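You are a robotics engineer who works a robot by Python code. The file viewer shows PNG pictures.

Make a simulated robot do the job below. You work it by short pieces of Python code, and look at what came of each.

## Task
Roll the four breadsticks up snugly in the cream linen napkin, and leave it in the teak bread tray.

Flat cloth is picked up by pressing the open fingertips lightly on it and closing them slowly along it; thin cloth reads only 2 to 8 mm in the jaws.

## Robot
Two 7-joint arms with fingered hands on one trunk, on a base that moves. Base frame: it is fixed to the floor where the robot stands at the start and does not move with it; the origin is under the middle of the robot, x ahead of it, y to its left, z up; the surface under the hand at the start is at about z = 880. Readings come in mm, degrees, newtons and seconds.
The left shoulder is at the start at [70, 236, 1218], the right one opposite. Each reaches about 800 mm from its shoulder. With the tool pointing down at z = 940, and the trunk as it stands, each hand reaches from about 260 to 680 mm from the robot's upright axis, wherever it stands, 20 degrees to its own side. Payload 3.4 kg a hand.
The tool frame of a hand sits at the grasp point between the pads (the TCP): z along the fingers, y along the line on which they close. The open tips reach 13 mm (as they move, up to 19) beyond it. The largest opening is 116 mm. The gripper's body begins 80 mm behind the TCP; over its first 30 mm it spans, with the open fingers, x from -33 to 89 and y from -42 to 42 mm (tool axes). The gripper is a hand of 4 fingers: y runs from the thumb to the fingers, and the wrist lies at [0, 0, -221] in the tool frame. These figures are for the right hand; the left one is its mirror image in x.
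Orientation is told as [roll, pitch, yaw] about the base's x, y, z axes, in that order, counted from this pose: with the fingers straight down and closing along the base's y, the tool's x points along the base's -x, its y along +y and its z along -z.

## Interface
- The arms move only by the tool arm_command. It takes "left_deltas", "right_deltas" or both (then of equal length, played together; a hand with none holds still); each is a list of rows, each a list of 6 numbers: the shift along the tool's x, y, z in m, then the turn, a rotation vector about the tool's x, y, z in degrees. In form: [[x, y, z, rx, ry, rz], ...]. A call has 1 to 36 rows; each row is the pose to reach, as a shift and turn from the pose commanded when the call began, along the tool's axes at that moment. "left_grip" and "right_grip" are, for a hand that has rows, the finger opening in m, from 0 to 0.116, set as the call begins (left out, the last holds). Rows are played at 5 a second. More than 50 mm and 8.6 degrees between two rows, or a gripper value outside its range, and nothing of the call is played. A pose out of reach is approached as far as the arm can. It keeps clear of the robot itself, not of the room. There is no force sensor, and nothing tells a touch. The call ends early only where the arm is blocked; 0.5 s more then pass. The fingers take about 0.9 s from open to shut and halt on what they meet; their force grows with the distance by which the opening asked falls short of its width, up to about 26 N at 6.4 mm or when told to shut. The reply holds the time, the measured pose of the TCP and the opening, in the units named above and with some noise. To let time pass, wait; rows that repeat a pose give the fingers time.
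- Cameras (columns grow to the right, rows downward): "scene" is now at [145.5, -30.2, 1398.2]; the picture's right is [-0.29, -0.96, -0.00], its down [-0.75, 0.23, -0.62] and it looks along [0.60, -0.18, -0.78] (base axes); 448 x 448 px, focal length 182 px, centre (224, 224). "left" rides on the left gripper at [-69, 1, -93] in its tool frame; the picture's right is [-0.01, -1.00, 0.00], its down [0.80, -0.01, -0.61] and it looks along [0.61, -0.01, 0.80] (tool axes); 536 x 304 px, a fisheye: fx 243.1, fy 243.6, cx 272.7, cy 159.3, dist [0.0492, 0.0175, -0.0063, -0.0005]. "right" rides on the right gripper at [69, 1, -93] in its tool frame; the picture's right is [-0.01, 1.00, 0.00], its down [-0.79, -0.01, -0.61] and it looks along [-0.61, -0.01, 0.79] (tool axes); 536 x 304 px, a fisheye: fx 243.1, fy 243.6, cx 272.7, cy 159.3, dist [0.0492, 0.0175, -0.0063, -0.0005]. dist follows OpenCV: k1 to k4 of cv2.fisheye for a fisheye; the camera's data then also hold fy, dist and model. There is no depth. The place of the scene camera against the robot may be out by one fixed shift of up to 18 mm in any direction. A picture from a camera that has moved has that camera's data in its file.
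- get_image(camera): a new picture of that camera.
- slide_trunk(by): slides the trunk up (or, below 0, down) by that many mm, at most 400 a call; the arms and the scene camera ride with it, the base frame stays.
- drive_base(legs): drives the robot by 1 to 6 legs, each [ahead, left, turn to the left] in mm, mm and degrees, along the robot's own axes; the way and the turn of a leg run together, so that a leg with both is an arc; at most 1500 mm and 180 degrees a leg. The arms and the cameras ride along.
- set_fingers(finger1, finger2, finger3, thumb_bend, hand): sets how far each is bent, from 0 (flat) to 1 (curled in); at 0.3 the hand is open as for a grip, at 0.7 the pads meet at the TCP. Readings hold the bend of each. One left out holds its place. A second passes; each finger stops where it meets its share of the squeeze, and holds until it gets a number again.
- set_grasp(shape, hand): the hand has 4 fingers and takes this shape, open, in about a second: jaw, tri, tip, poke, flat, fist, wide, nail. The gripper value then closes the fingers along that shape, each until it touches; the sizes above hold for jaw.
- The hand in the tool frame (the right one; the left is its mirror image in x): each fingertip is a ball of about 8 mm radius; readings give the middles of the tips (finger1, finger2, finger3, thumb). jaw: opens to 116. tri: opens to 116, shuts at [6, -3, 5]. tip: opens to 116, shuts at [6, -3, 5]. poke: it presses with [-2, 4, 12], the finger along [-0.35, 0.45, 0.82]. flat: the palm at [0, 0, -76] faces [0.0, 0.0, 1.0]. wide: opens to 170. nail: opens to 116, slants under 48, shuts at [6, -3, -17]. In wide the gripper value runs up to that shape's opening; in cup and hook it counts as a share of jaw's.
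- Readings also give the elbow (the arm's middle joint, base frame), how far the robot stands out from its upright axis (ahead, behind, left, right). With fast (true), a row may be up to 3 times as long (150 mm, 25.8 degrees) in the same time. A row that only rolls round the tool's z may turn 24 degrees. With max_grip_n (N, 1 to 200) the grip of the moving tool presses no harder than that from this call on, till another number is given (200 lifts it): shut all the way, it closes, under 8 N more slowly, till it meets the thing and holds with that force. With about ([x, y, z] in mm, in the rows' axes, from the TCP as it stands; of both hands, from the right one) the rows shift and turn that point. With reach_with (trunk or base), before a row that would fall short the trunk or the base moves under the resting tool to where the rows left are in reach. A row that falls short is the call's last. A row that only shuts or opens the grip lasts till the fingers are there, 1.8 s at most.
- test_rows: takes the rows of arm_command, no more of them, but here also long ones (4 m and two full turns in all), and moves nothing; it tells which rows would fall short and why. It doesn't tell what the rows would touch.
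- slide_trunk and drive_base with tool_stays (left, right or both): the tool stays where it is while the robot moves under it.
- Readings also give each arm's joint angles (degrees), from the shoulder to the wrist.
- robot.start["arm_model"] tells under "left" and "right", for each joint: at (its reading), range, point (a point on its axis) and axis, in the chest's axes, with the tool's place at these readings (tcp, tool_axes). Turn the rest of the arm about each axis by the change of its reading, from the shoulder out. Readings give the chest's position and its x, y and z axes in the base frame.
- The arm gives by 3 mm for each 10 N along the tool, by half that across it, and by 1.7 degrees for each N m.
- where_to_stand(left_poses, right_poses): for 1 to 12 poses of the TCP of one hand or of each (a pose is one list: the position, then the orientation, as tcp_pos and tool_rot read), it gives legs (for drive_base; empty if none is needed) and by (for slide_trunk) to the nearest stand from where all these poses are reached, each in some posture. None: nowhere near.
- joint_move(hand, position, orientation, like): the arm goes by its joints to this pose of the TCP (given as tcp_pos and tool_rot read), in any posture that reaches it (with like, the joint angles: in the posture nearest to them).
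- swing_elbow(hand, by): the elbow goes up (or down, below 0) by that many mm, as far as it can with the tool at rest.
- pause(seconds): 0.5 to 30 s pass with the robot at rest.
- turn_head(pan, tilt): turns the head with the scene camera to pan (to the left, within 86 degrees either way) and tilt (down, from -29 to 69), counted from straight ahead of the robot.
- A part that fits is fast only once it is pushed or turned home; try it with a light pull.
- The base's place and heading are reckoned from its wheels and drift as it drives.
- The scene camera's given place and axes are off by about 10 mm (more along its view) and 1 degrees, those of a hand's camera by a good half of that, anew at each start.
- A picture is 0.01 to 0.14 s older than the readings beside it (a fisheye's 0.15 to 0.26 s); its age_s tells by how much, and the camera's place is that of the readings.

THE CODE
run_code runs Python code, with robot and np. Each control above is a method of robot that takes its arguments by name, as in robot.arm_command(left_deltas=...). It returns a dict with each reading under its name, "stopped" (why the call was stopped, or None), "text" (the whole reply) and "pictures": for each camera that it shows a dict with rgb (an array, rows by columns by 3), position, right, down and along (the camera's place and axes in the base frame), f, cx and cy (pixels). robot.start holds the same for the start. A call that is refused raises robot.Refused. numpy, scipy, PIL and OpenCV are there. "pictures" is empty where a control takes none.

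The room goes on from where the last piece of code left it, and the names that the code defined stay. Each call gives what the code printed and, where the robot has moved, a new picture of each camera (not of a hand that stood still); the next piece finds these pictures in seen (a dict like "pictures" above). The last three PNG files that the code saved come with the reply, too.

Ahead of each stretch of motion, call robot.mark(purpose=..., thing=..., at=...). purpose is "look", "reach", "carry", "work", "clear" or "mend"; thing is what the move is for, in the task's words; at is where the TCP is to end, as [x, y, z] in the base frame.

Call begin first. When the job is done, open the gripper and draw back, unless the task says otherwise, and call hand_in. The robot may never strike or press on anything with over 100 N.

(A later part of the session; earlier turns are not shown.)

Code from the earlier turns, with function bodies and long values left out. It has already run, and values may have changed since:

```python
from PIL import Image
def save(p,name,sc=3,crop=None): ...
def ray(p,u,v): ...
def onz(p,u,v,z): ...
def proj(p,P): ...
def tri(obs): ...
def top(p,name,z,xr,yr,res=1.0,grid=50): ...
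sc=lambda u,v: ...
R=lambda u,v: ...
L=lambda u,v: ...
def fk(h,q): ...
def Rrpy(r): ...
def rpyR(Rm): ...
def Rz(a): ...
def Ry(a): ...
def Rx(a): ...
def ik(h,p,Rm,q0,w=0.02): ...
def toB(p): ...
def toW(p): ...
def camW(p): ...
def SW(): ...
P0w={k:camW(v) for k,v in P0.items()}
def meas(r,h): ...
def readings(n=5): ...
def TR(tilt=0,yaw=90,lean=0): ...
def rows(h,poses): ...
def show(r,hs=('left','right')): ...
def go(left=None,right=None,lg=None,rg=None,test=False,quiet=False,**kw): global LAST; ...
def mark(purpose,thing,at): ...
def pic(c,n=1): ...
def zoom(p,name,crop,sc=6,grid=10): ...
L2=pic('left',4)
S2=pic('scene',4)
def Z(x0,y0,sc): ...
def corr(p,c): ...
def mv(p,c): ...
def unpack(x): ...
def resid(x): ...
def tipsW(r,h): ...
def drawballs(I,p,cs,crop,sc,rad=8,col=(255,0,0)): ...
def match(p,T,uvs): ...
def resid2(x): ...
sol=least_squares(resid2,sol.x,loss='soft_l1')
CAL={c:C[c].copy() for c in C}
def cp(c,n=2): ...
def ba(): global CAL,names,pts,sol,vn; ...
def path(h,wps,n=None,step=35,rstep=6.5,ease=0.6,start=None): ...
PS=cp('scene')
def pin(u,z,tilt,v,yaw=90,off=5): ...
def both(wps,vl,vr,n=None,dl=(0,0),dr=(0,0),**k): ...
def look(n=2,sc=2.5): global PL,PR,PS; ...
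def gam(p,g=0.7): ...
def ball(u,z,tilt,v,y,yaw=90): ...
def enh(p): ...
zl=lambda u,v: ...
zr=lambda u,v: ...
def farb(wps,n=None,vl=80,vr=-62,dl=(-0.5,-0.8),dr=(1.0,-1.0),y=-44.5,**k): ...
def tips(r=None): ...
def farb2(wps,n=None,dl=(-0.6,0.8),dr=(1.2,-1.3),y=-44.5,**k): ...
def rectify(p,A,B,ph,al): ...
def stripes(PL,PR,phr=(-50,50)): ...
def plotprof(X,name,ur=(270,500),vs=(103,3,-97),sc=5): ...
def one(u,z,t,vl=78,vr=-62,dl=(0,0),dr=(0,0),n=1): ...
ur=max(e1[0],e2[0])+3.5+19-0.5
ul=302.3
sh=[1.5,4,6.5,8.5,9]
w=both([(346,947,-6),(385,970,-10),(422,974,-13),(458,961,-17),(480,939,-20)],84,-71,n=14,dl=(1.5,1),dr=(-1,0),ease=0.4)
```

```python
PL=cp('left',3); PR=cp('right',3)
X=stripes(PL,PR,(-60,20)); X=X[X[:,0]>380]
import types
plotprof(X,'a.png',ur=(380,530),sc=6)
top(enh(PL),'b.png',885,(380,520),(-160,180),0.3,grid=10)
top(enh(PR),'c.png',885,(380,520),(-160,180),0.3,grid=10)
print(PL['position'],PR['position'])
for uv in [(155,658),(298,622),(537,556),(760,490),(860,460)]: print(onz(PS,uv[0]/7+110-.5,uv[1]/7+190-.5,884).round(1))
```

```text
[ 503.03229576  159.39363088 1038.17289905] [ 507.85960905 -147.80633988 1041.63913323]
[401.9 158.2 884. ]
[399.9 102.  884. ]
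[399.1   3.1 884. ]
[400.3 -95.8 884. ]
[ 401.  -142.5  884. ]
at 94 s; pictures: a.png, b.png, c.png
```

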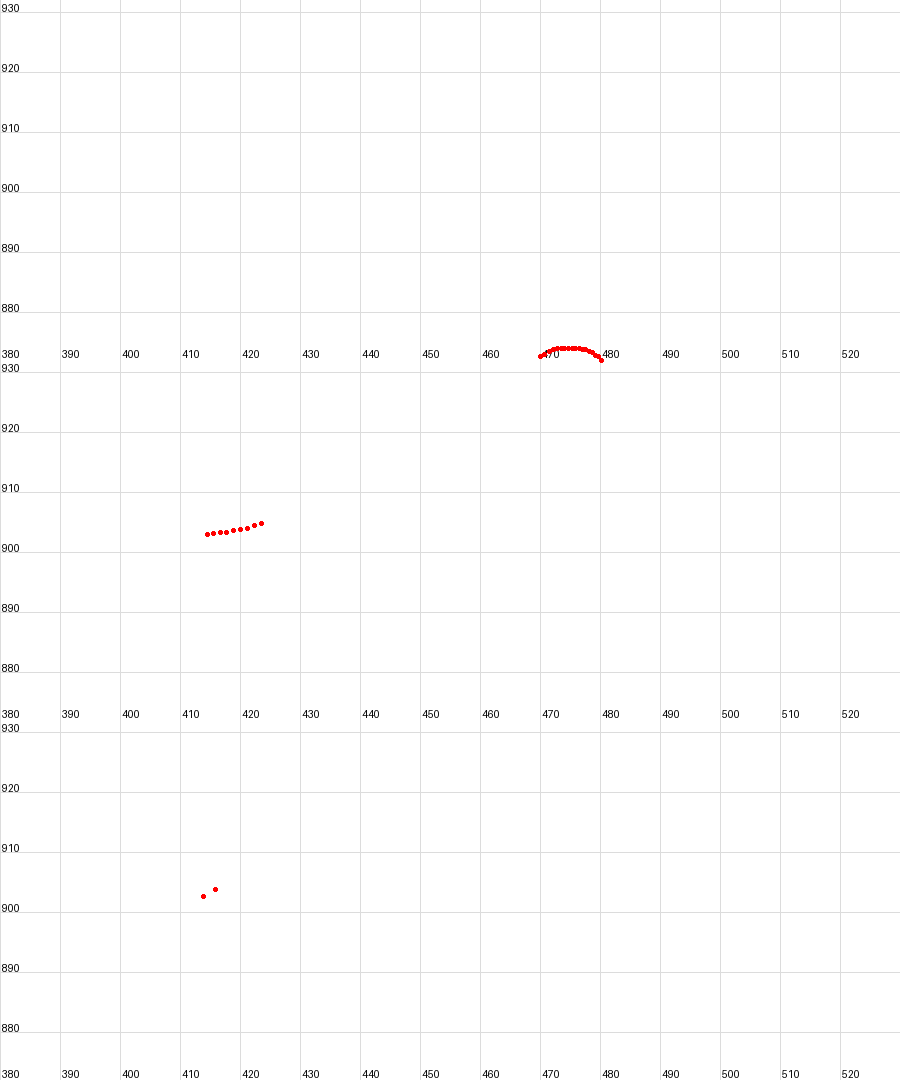

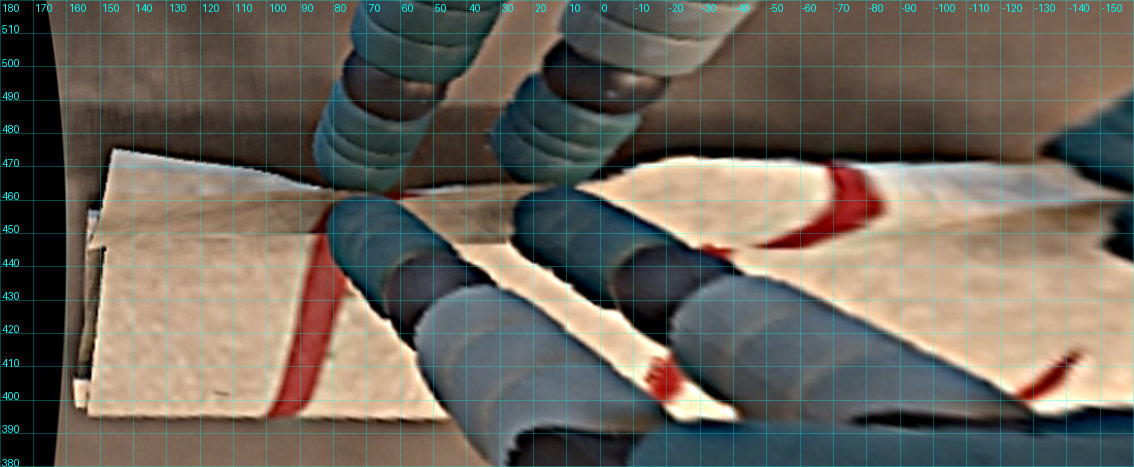

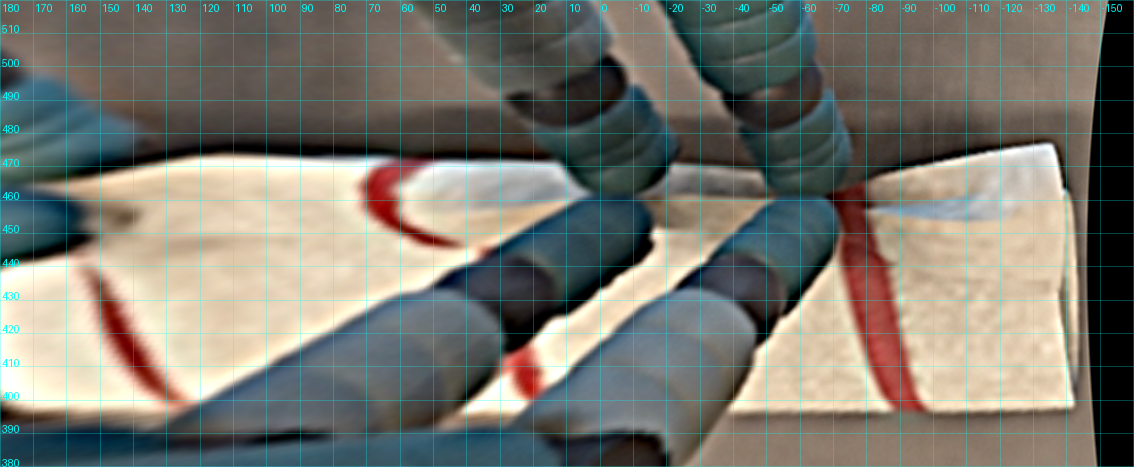

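```python
w=both([(493,924,-20),(500,910,-20),(501,898,-20)],84,-71,n=7,dl=(2.5,0.5),dr=(-1.5,0),ease=0.4)
w['left'].append(w['left'][-1]); w['right'].append(w['right'][-1])
r=go(**w); tips(); look(2)
X=stripes(PL,PR,(-60,20)); X=X[X[:,0]>380]; plotprof(X,'p.png',ur=(380,530),sc=4)
```

```text
left W [504.   85.  902.6] err [-1.2  1.  -0.6] rot err [ 0.2 -0.2 -0. ] gap 0.3 q [86.9, 11.6, -107.8, 55.7, -68.5, 87.8, 41.4]
right W [502.9 -71.  903.6] err [ 1.6 -0.   0.9] rot err [-0.1 -0.2  0. ] gap 0.0 q [73.3, 10.0, -80.5, 53.9, 86.2, -99.9, -136.6]
stopped None clock 99.6 chest z 1219.5
left [[492.6, 104.1, 900.9], [494.3, 65.9, 899.9], [508.6, 66.2, 895.2], [507.4, 104.3, 895.4]]
right [[492.8, -89.5, 902.5], [492.7, -52.4, 901.9], [506.4, -52.1, 896.6], [505.7, -90.4, 897.5]]
at 101 s; pictures: scene, right, left, b.png, c.png, p.png
```

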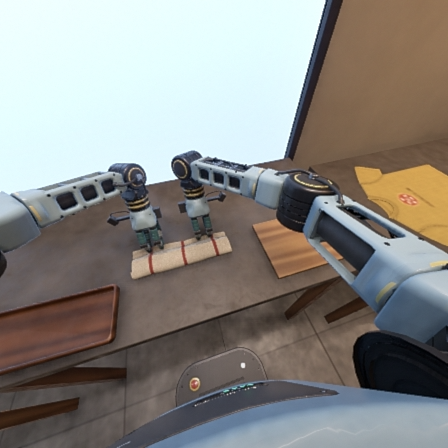

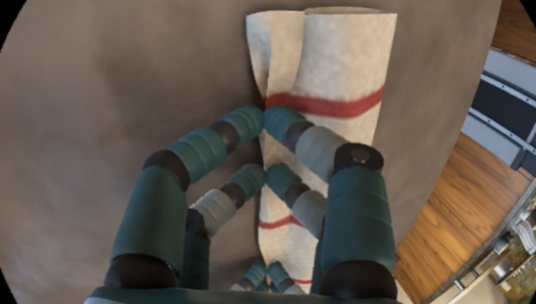

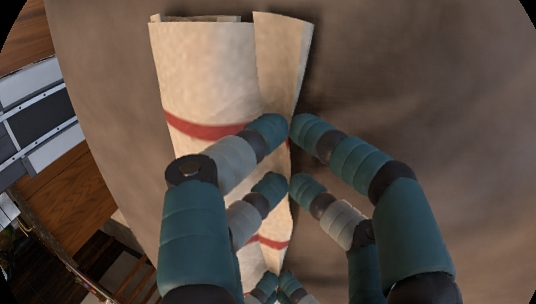

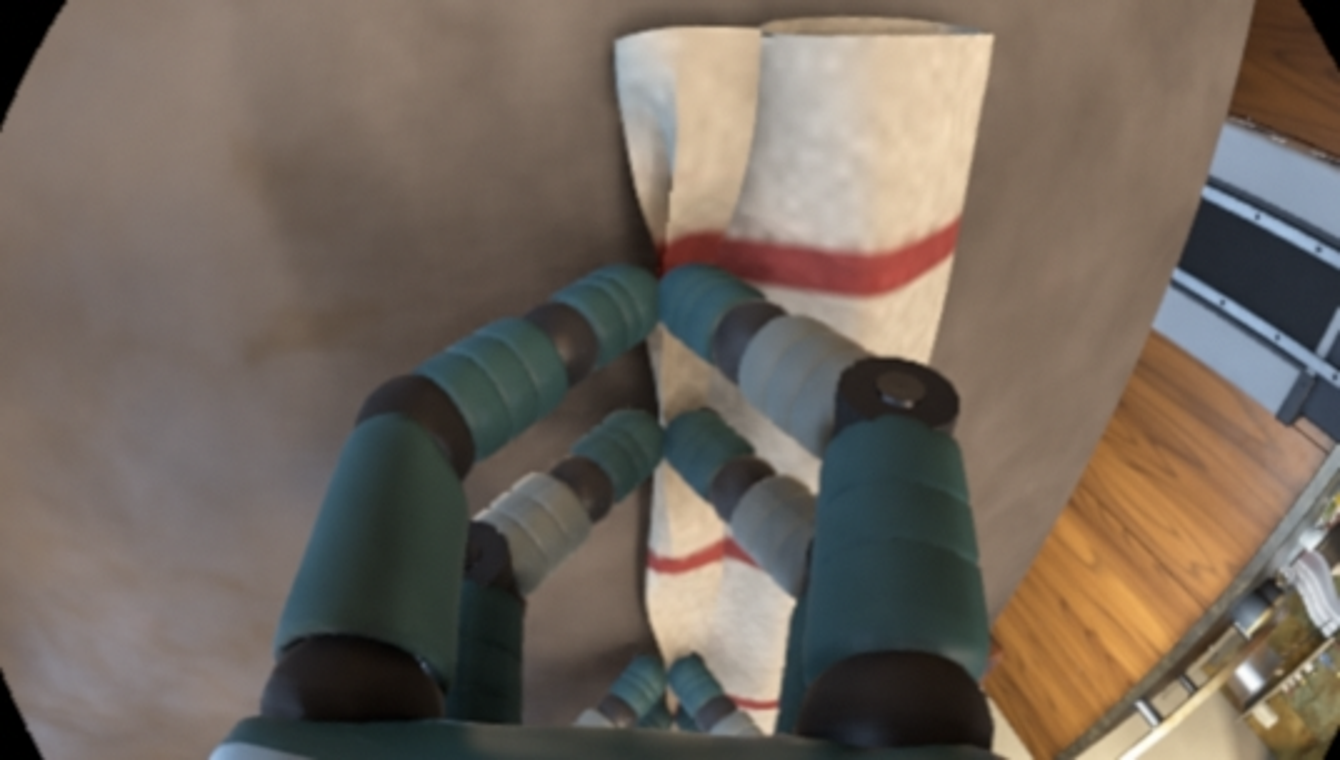

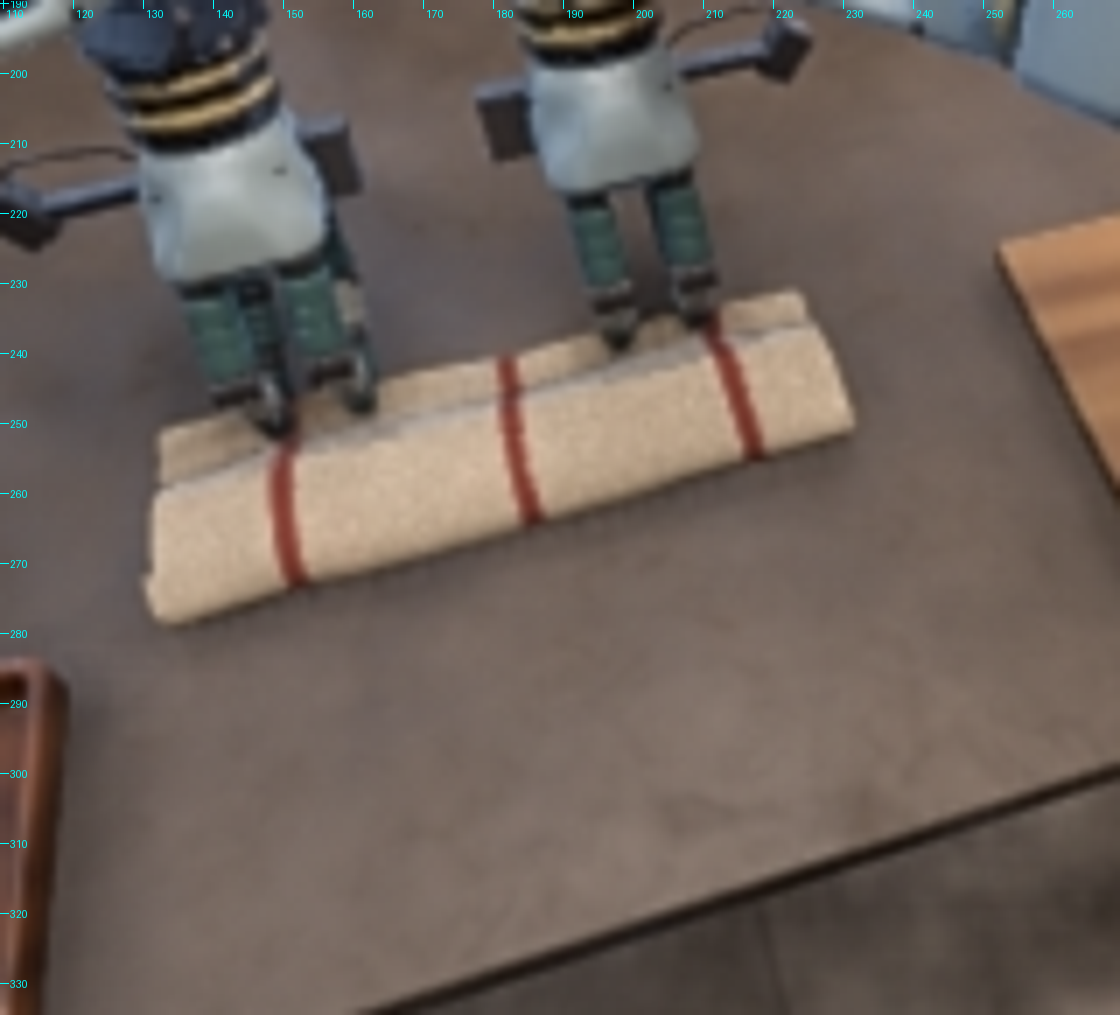

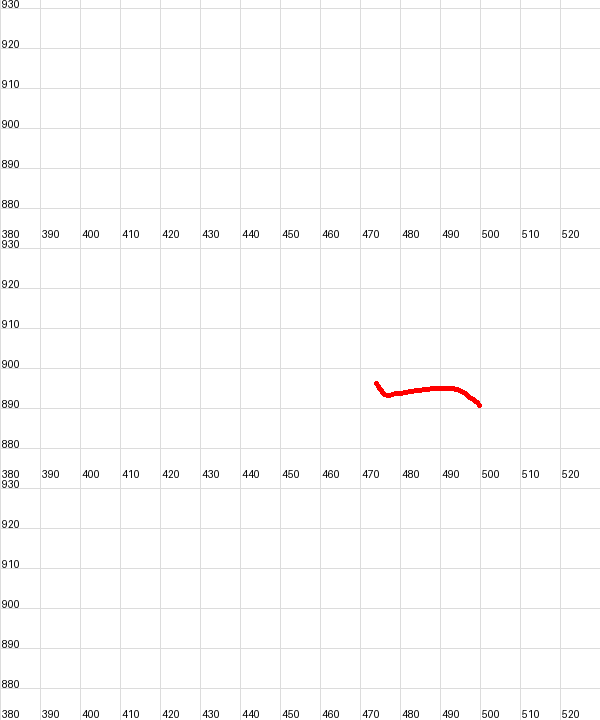

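```python
mark("clear","cream linen napkin",(460,-90,955))
r=go(left=[pin(505,896.5,-20,84)],right=[pin(501,896,-20,-71)],lg=16,rg=16,quiet=True)
a=path('left',[pin(503,925,-15,84),pin(470,950,-5,80)],n=7); b=path('right',[pin(500,925,-15,-71),pin(470,950,-5,-85)],n=7)
r=go(left=a+a[-1:],right=b+b[-1:],lg=72); tips(); look(2)
X=stripes(PL,PR,(-60,40)); X=X[X[:,0]>380]; plotprof(X,'p.png',ur=(380,530),sc=4)
```

```text
left W [469.9  79.3 955.1] err [-0.6 -0.7  0.1] rot err [-0.   0.1  0. ] gap 72.4 q [99.6, 25.8, -109.8, 91.6, -77.0, 76.4, 62.5]
right W [469.6 -84.6 956. ] err [-0.8  0.4  1. ] rot err [-0.3 -0.1  0.2] gap 15.9 q [76.3, 27.8, -80.3, 91.6, 82.0, -95.9, -117.7]
stopped None clock 104.1 chest z 1220.8
left [[426.1, 98.6, 953.7], [425.4, 60.3, 954.1], [513.0, 60.8, 946.0], [514.8, 98.8, 946.6]]
right [[453.5, -103.5, 953.4], [452.9, -65.2, 952.9], [485.1, -65.8, 950.2], [486.2, -104.0, 951.4]]
at 104 s; pictures: scene, right, left, b.png, c.png, p.png
```

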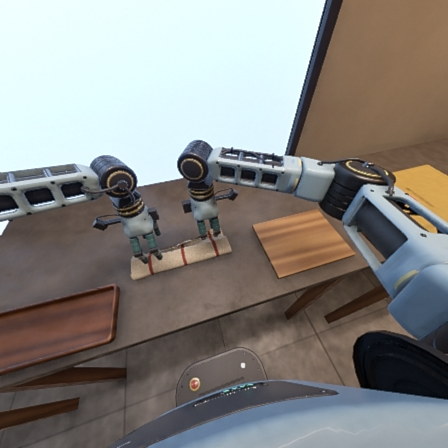

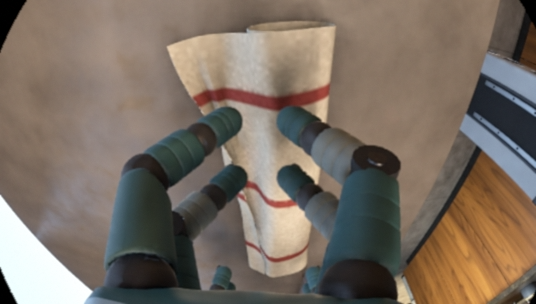

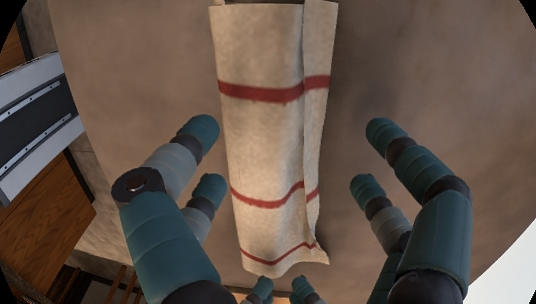

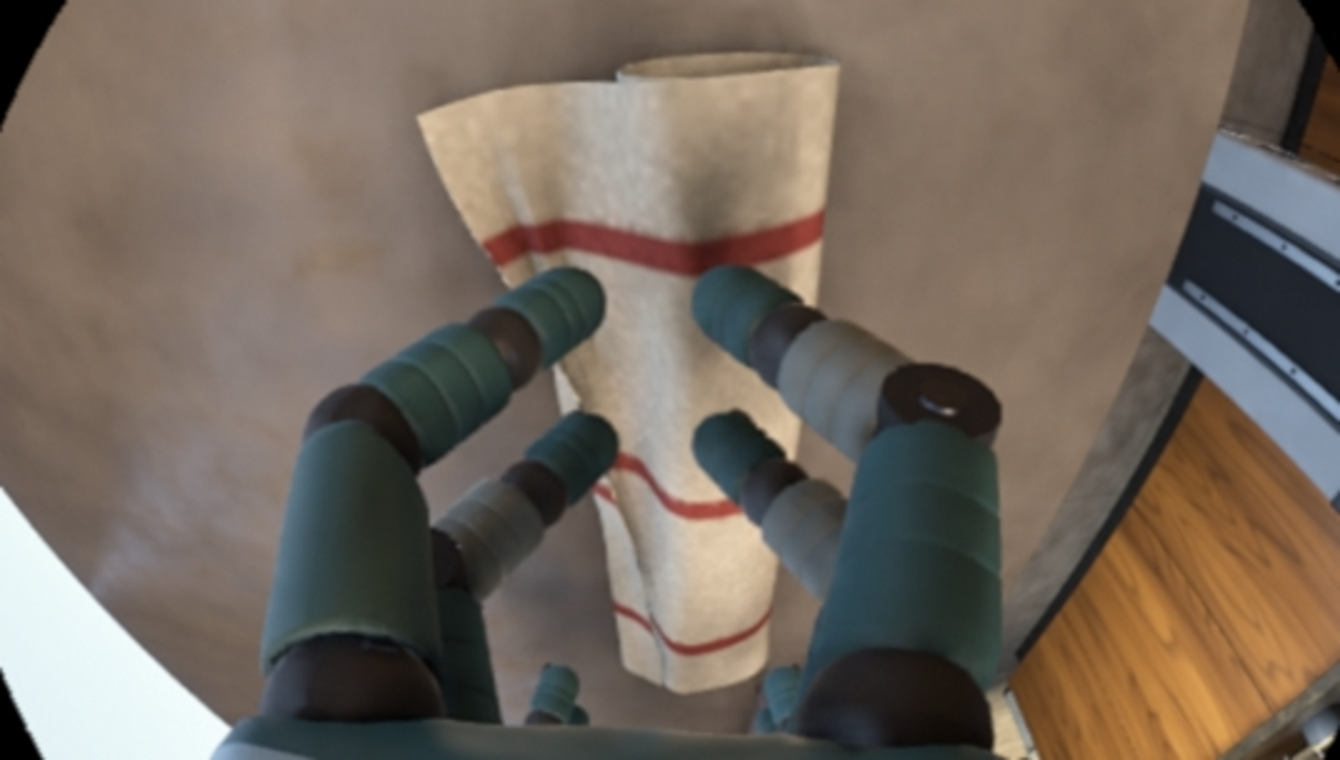

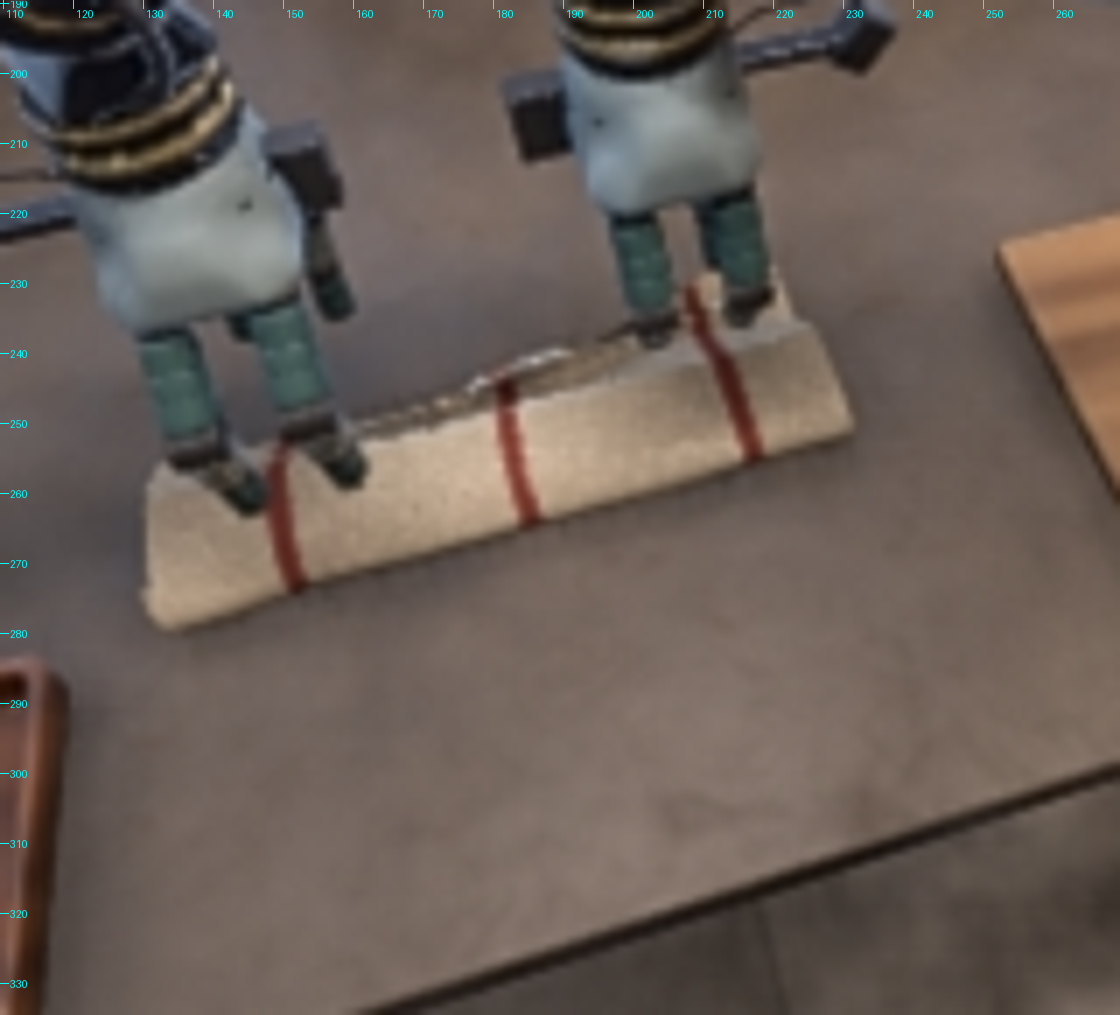

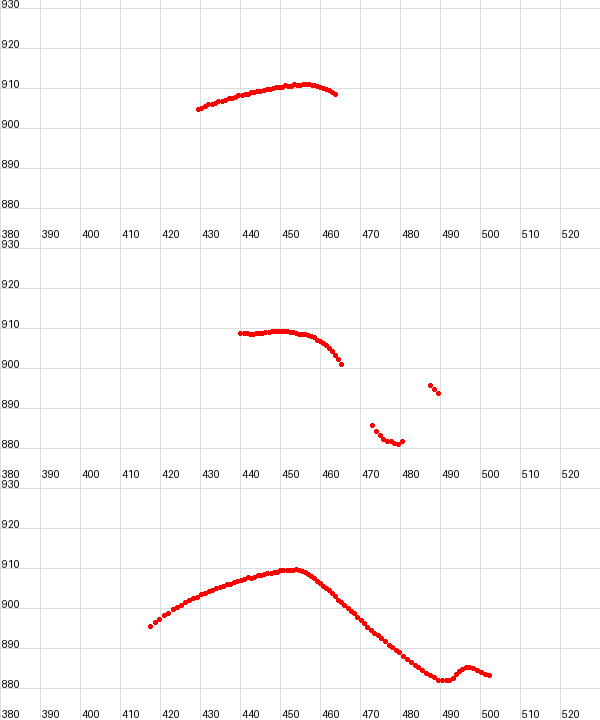

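```python
PL=cp('left',3); PR=cp('right',3)
top(enh(PL),'a.png',893,(390,530),(-160,180),0.3,grid=10)
top(enh(PR),'b.png',893,(390,530),(-160,180),0.3,grid=10)
L2c=corr(L2,CAL['left']); S2c=corr(S2,CAL['scene']); 
I=Image.new('RGB',(1300,1000))
I.paste(zoom(gam(L2c),None,(30,75,195,160),7),(0,0)); I.paste(zoom(gam(P0w['scene']),None,(38,190,168,245),7),(0,600)); I.save('c.png')
```

```text
at 104 s; pictures: a.png, b.png, c.png
```

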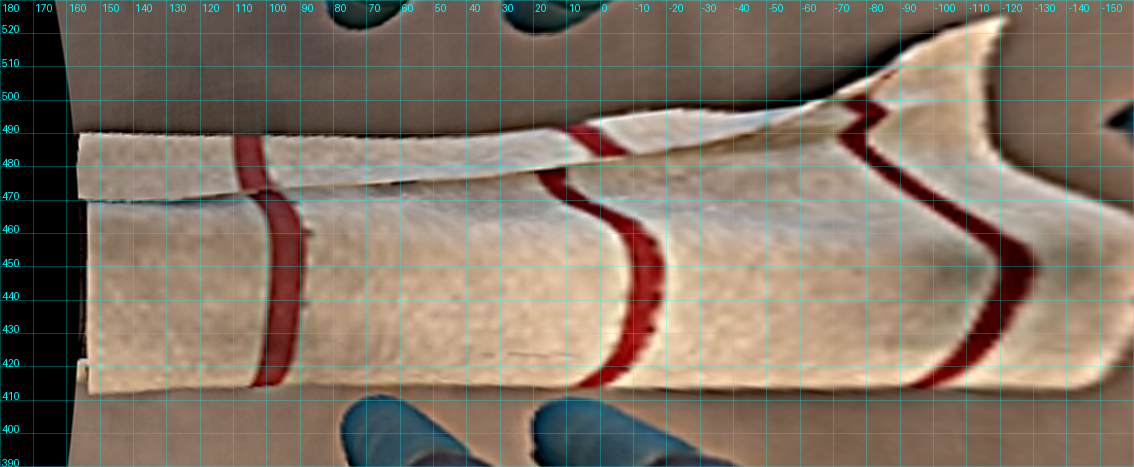

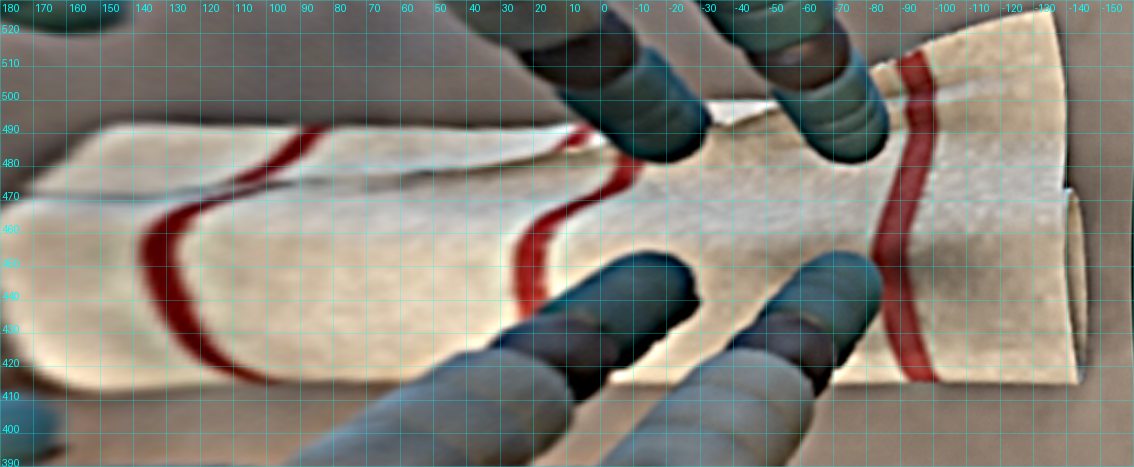

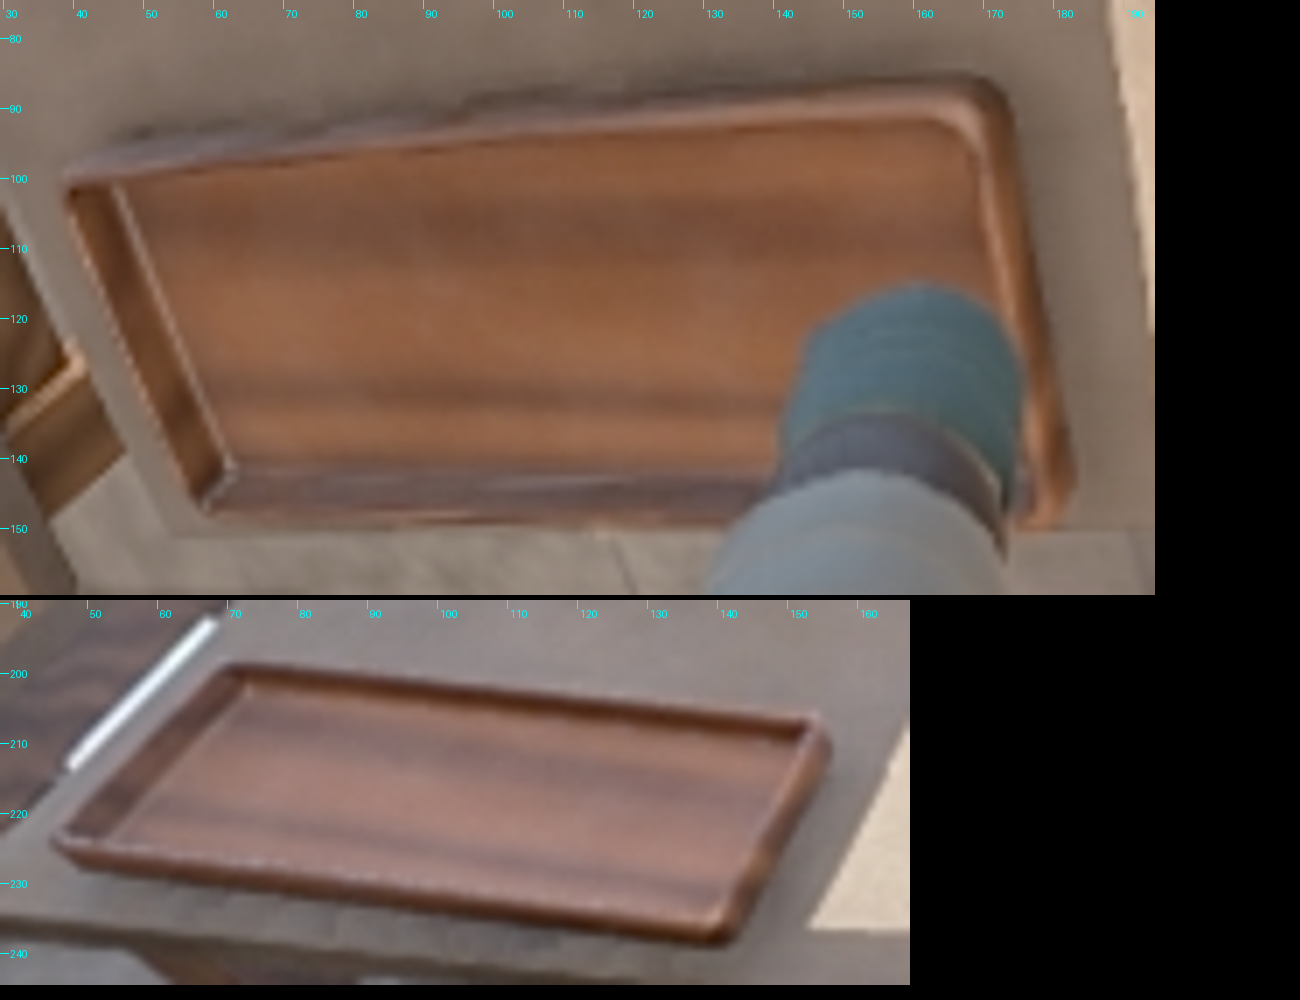

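```python
od_=sol.x[18:21]; S0c=corr(mv(P0w['scene'],od_),CAL['scene']); R0c=corr(mv(P0w['right'],od_),CAL['right'])
a_=lambda u,v:(u/7+30-.5,v/7+75-.5); b_=lambda u,v:(u/7+38-.5,(v-600)/7+190-.5)
for n,(p1,p2) in dict(FL=((63,180),(228,662)),NL=((205,513),(54,840)),FR=((975,108),(817,717)),NR=((1045,520),(724,922)),floorNL=((232,463),(113,838))).items():
    print(n,tri([(L2c,*a_(*p1)),(S0c,*b_(*p2))]))
I=Image.new('RGB',(1100,1000))
I.paste(top(gam(L2c),None,902,(230,430),(170,610),0.4,grid=20),(0,0)); I.paste(top(gam(S0c),None,902,(230,430),(170,610),0.4,grid=20),(0,500)); I.save('a.png')
I=Image.new('RGB',(1100,1000))
I.paste(top(gam(L2c),None,884,(230,430),(170,610),0.4,grid=20),(0,0)); I.paste(top(gam(R0c),None,884,(230,430),(170,610),0.4,grid=20),(0,500)); I.save('b.png')
```

```text
FL (array([418.4, 547.6, 897.8]), [0.8, 0.8])
NL (array([287.3, 546.4, 902.4]), [0.5, 0.5])
FR (array([406.7, 196.6, 903.2]), [2.5, 2.5])
NR (array([277.2, 199.8, 901.6]), [2.0, 2.0])
floorNL (array([300.1, 534.9, 889.5]), [0.5, 0.5])
at 104 s; pictures: a.png, b.png
```

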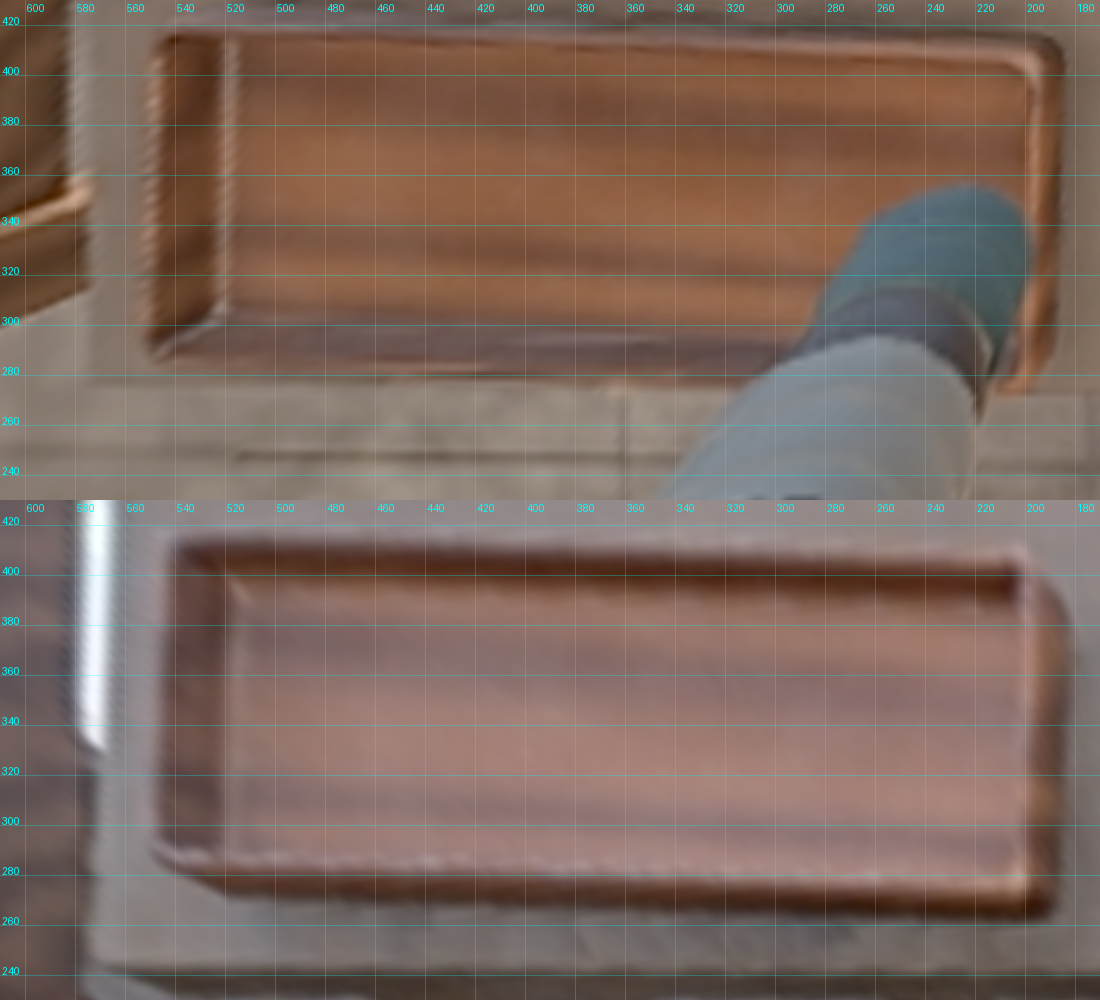

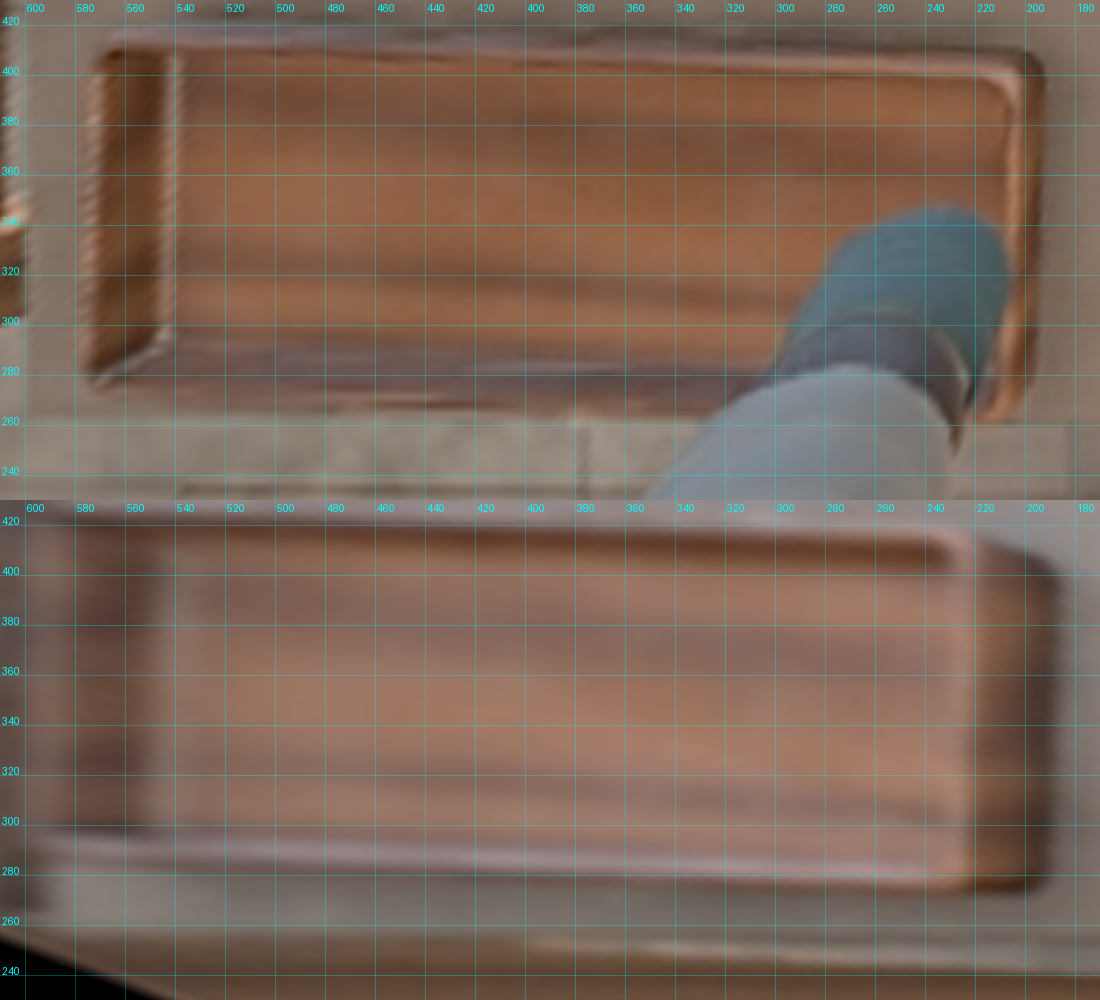

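```python
mark("reach","cream linen napkin",(441,8,895))
a=path('left',[pin(440,935,0,25),pin(429.5,915,0.5,8),pin(429.5,902,1,8),pin(435,895,1,8),pin(444,892,1,8),pin(441,890,1,8)],n=15,ease=0.3)
b=path('right',[pin(460,955,0,-150),pin(450,945,0,-215)],n=8); b+=[b[-1]]*(len(a)-len(b))
r=go(left=a+a[-1:],right=b+b[-1:],rg=60); tips(); look(2)
```

```text
left W [440.8   8.6 894.8] err [-0.1  0.6 -0.2] rot err [-0.1  0.3  0.1] gap 72.4 q [94.5, 14.4, -113.2, 93.1, -87.6, 67.5, 78.0]
right W [ 450.2 -215.5  950.6] err [ 0.2 -0.5  0.6] rot err [ 0.1 -0.   0. ] gap 59.7 q [72.2, 54.4, -77.5, 109.7, 79.5, -91.3, -126.3]
stopped None clock 108.1 chest z 1221.0
left [[397.3, 27.8, 888.9], [396.7, -10.5, 889.4], [484.7, -9.8, 890.2], [486.3, 28.2, 890.8]]
right [[413.0, -234.3, 946.4], [411.9, -195.3, 945.6], [488.0, -196.3, 946.1], [489.3, -234.3, 945.1]]
at 108 s; pictures: scene, right, left, a.png, b.png, c.png
```

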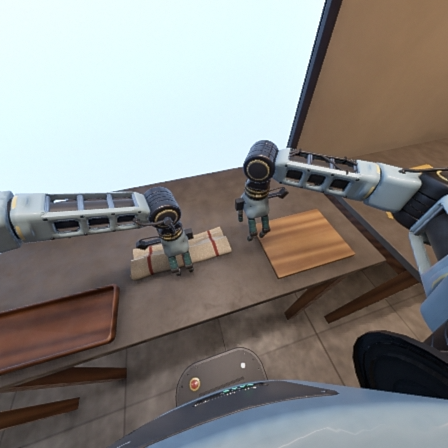

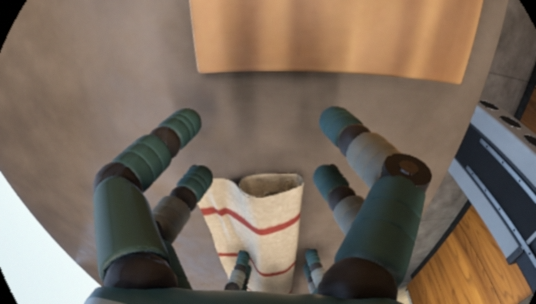

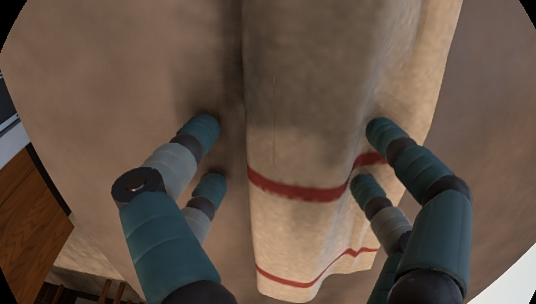

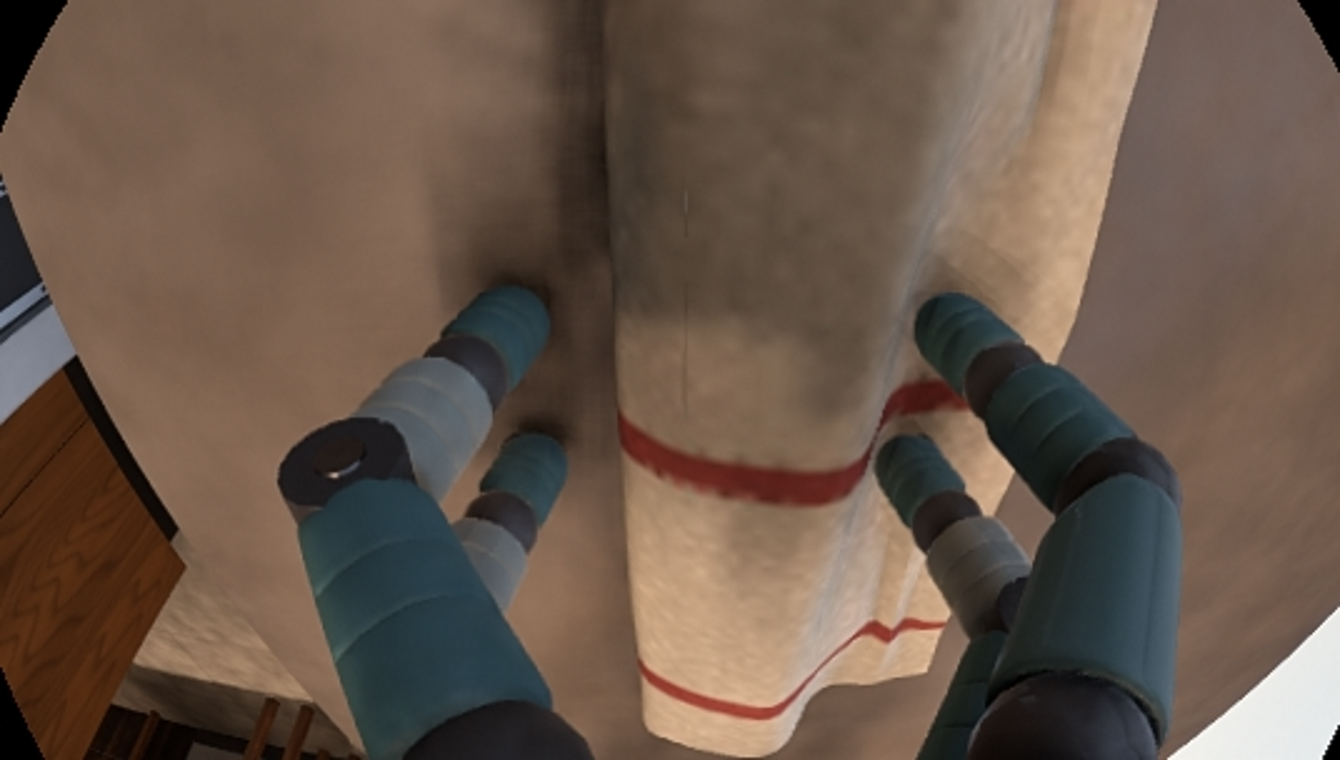

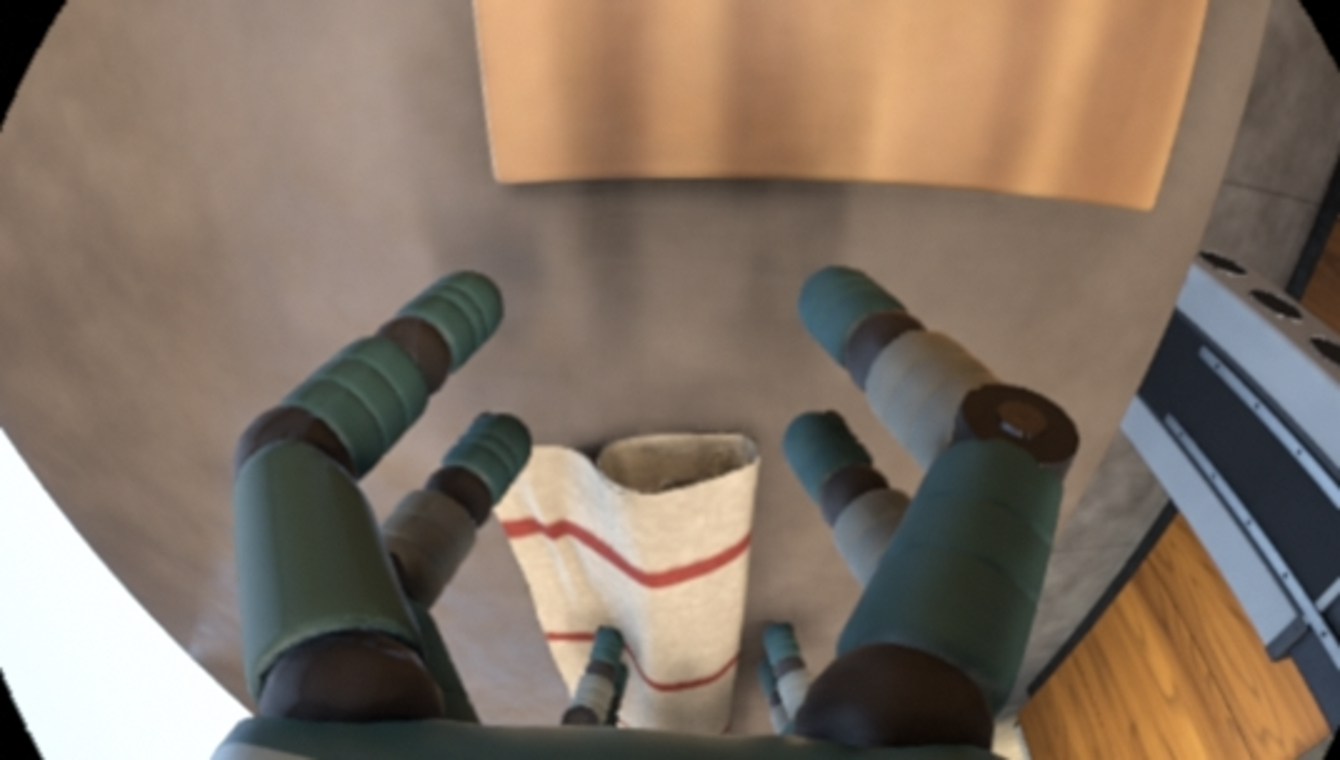

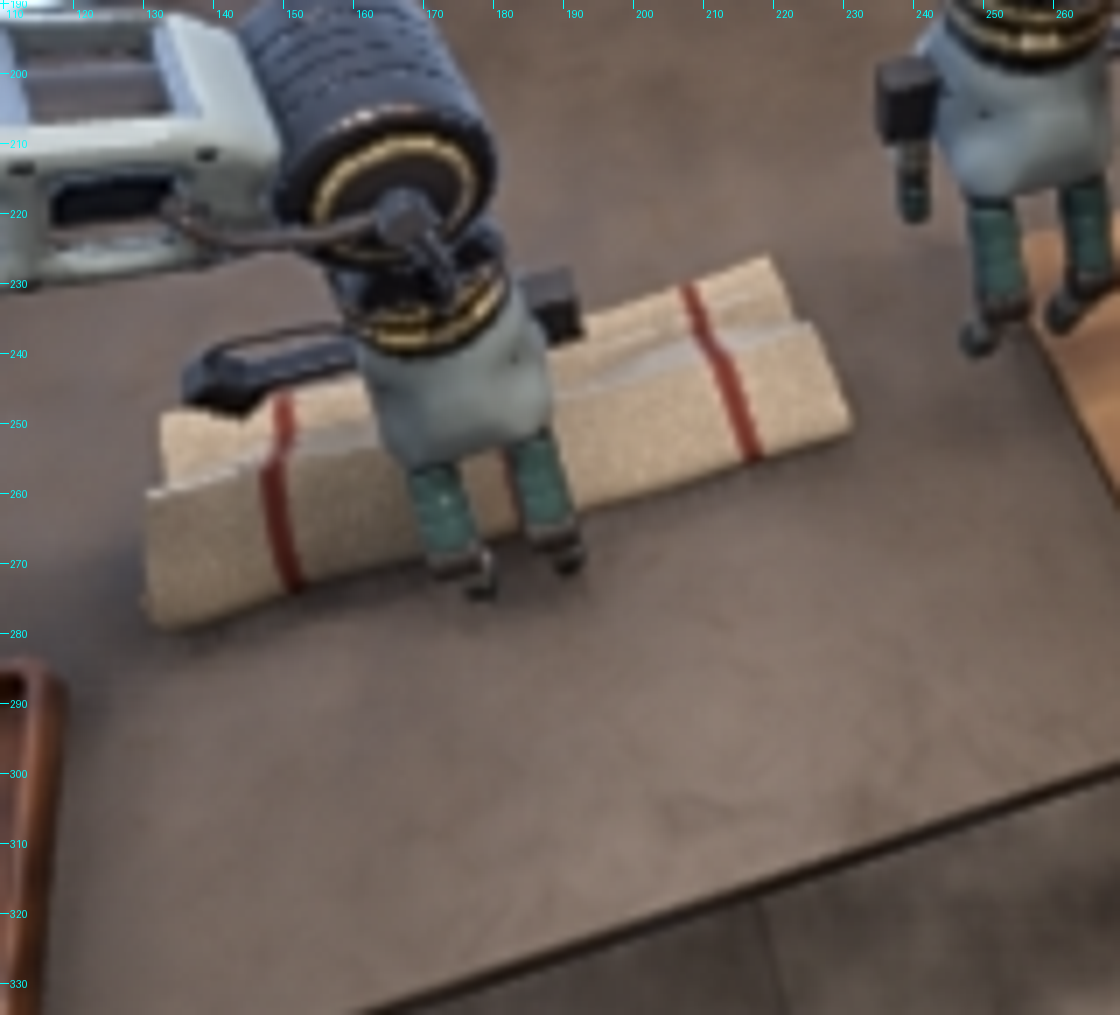

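```python
r=go(left=[pin(440,890.3,1,8)]*6,lg=0,max_grip_n=7); tips(); print(r['left_fingertips']); look(2)
```

```text
left W [439.7   8.6 895.7] err [-0.2  0.6  0.4] rot err [-0.1  0.3  0.1] gap 36.9 q [94.5, 14.5, -113.1, 93.3, -87.7, 67.5, 78.2]
stopped None clock 110.1 chest z 1221.0
left [[413.2, 28.5, 889.4], [413.6, -10.7, 889.7], [469.6, -11.3, 891.5], [467.9, 27.5, 890.9]]
right [[413.0, -234.1, 946.4], [411.9, -195.1, 945.6], [488.0, -196.1, 946.1], [489.3, -234.1, 945.1]]
[[-20.0, 26.6, 5.9], [19.2, 26.2, 5.7], [19.9, -29.8, 4.6], [-18.9, -28.2, 5.1]]
at 111 s; pictures: scene, left, a.png, b.png, c.png
```

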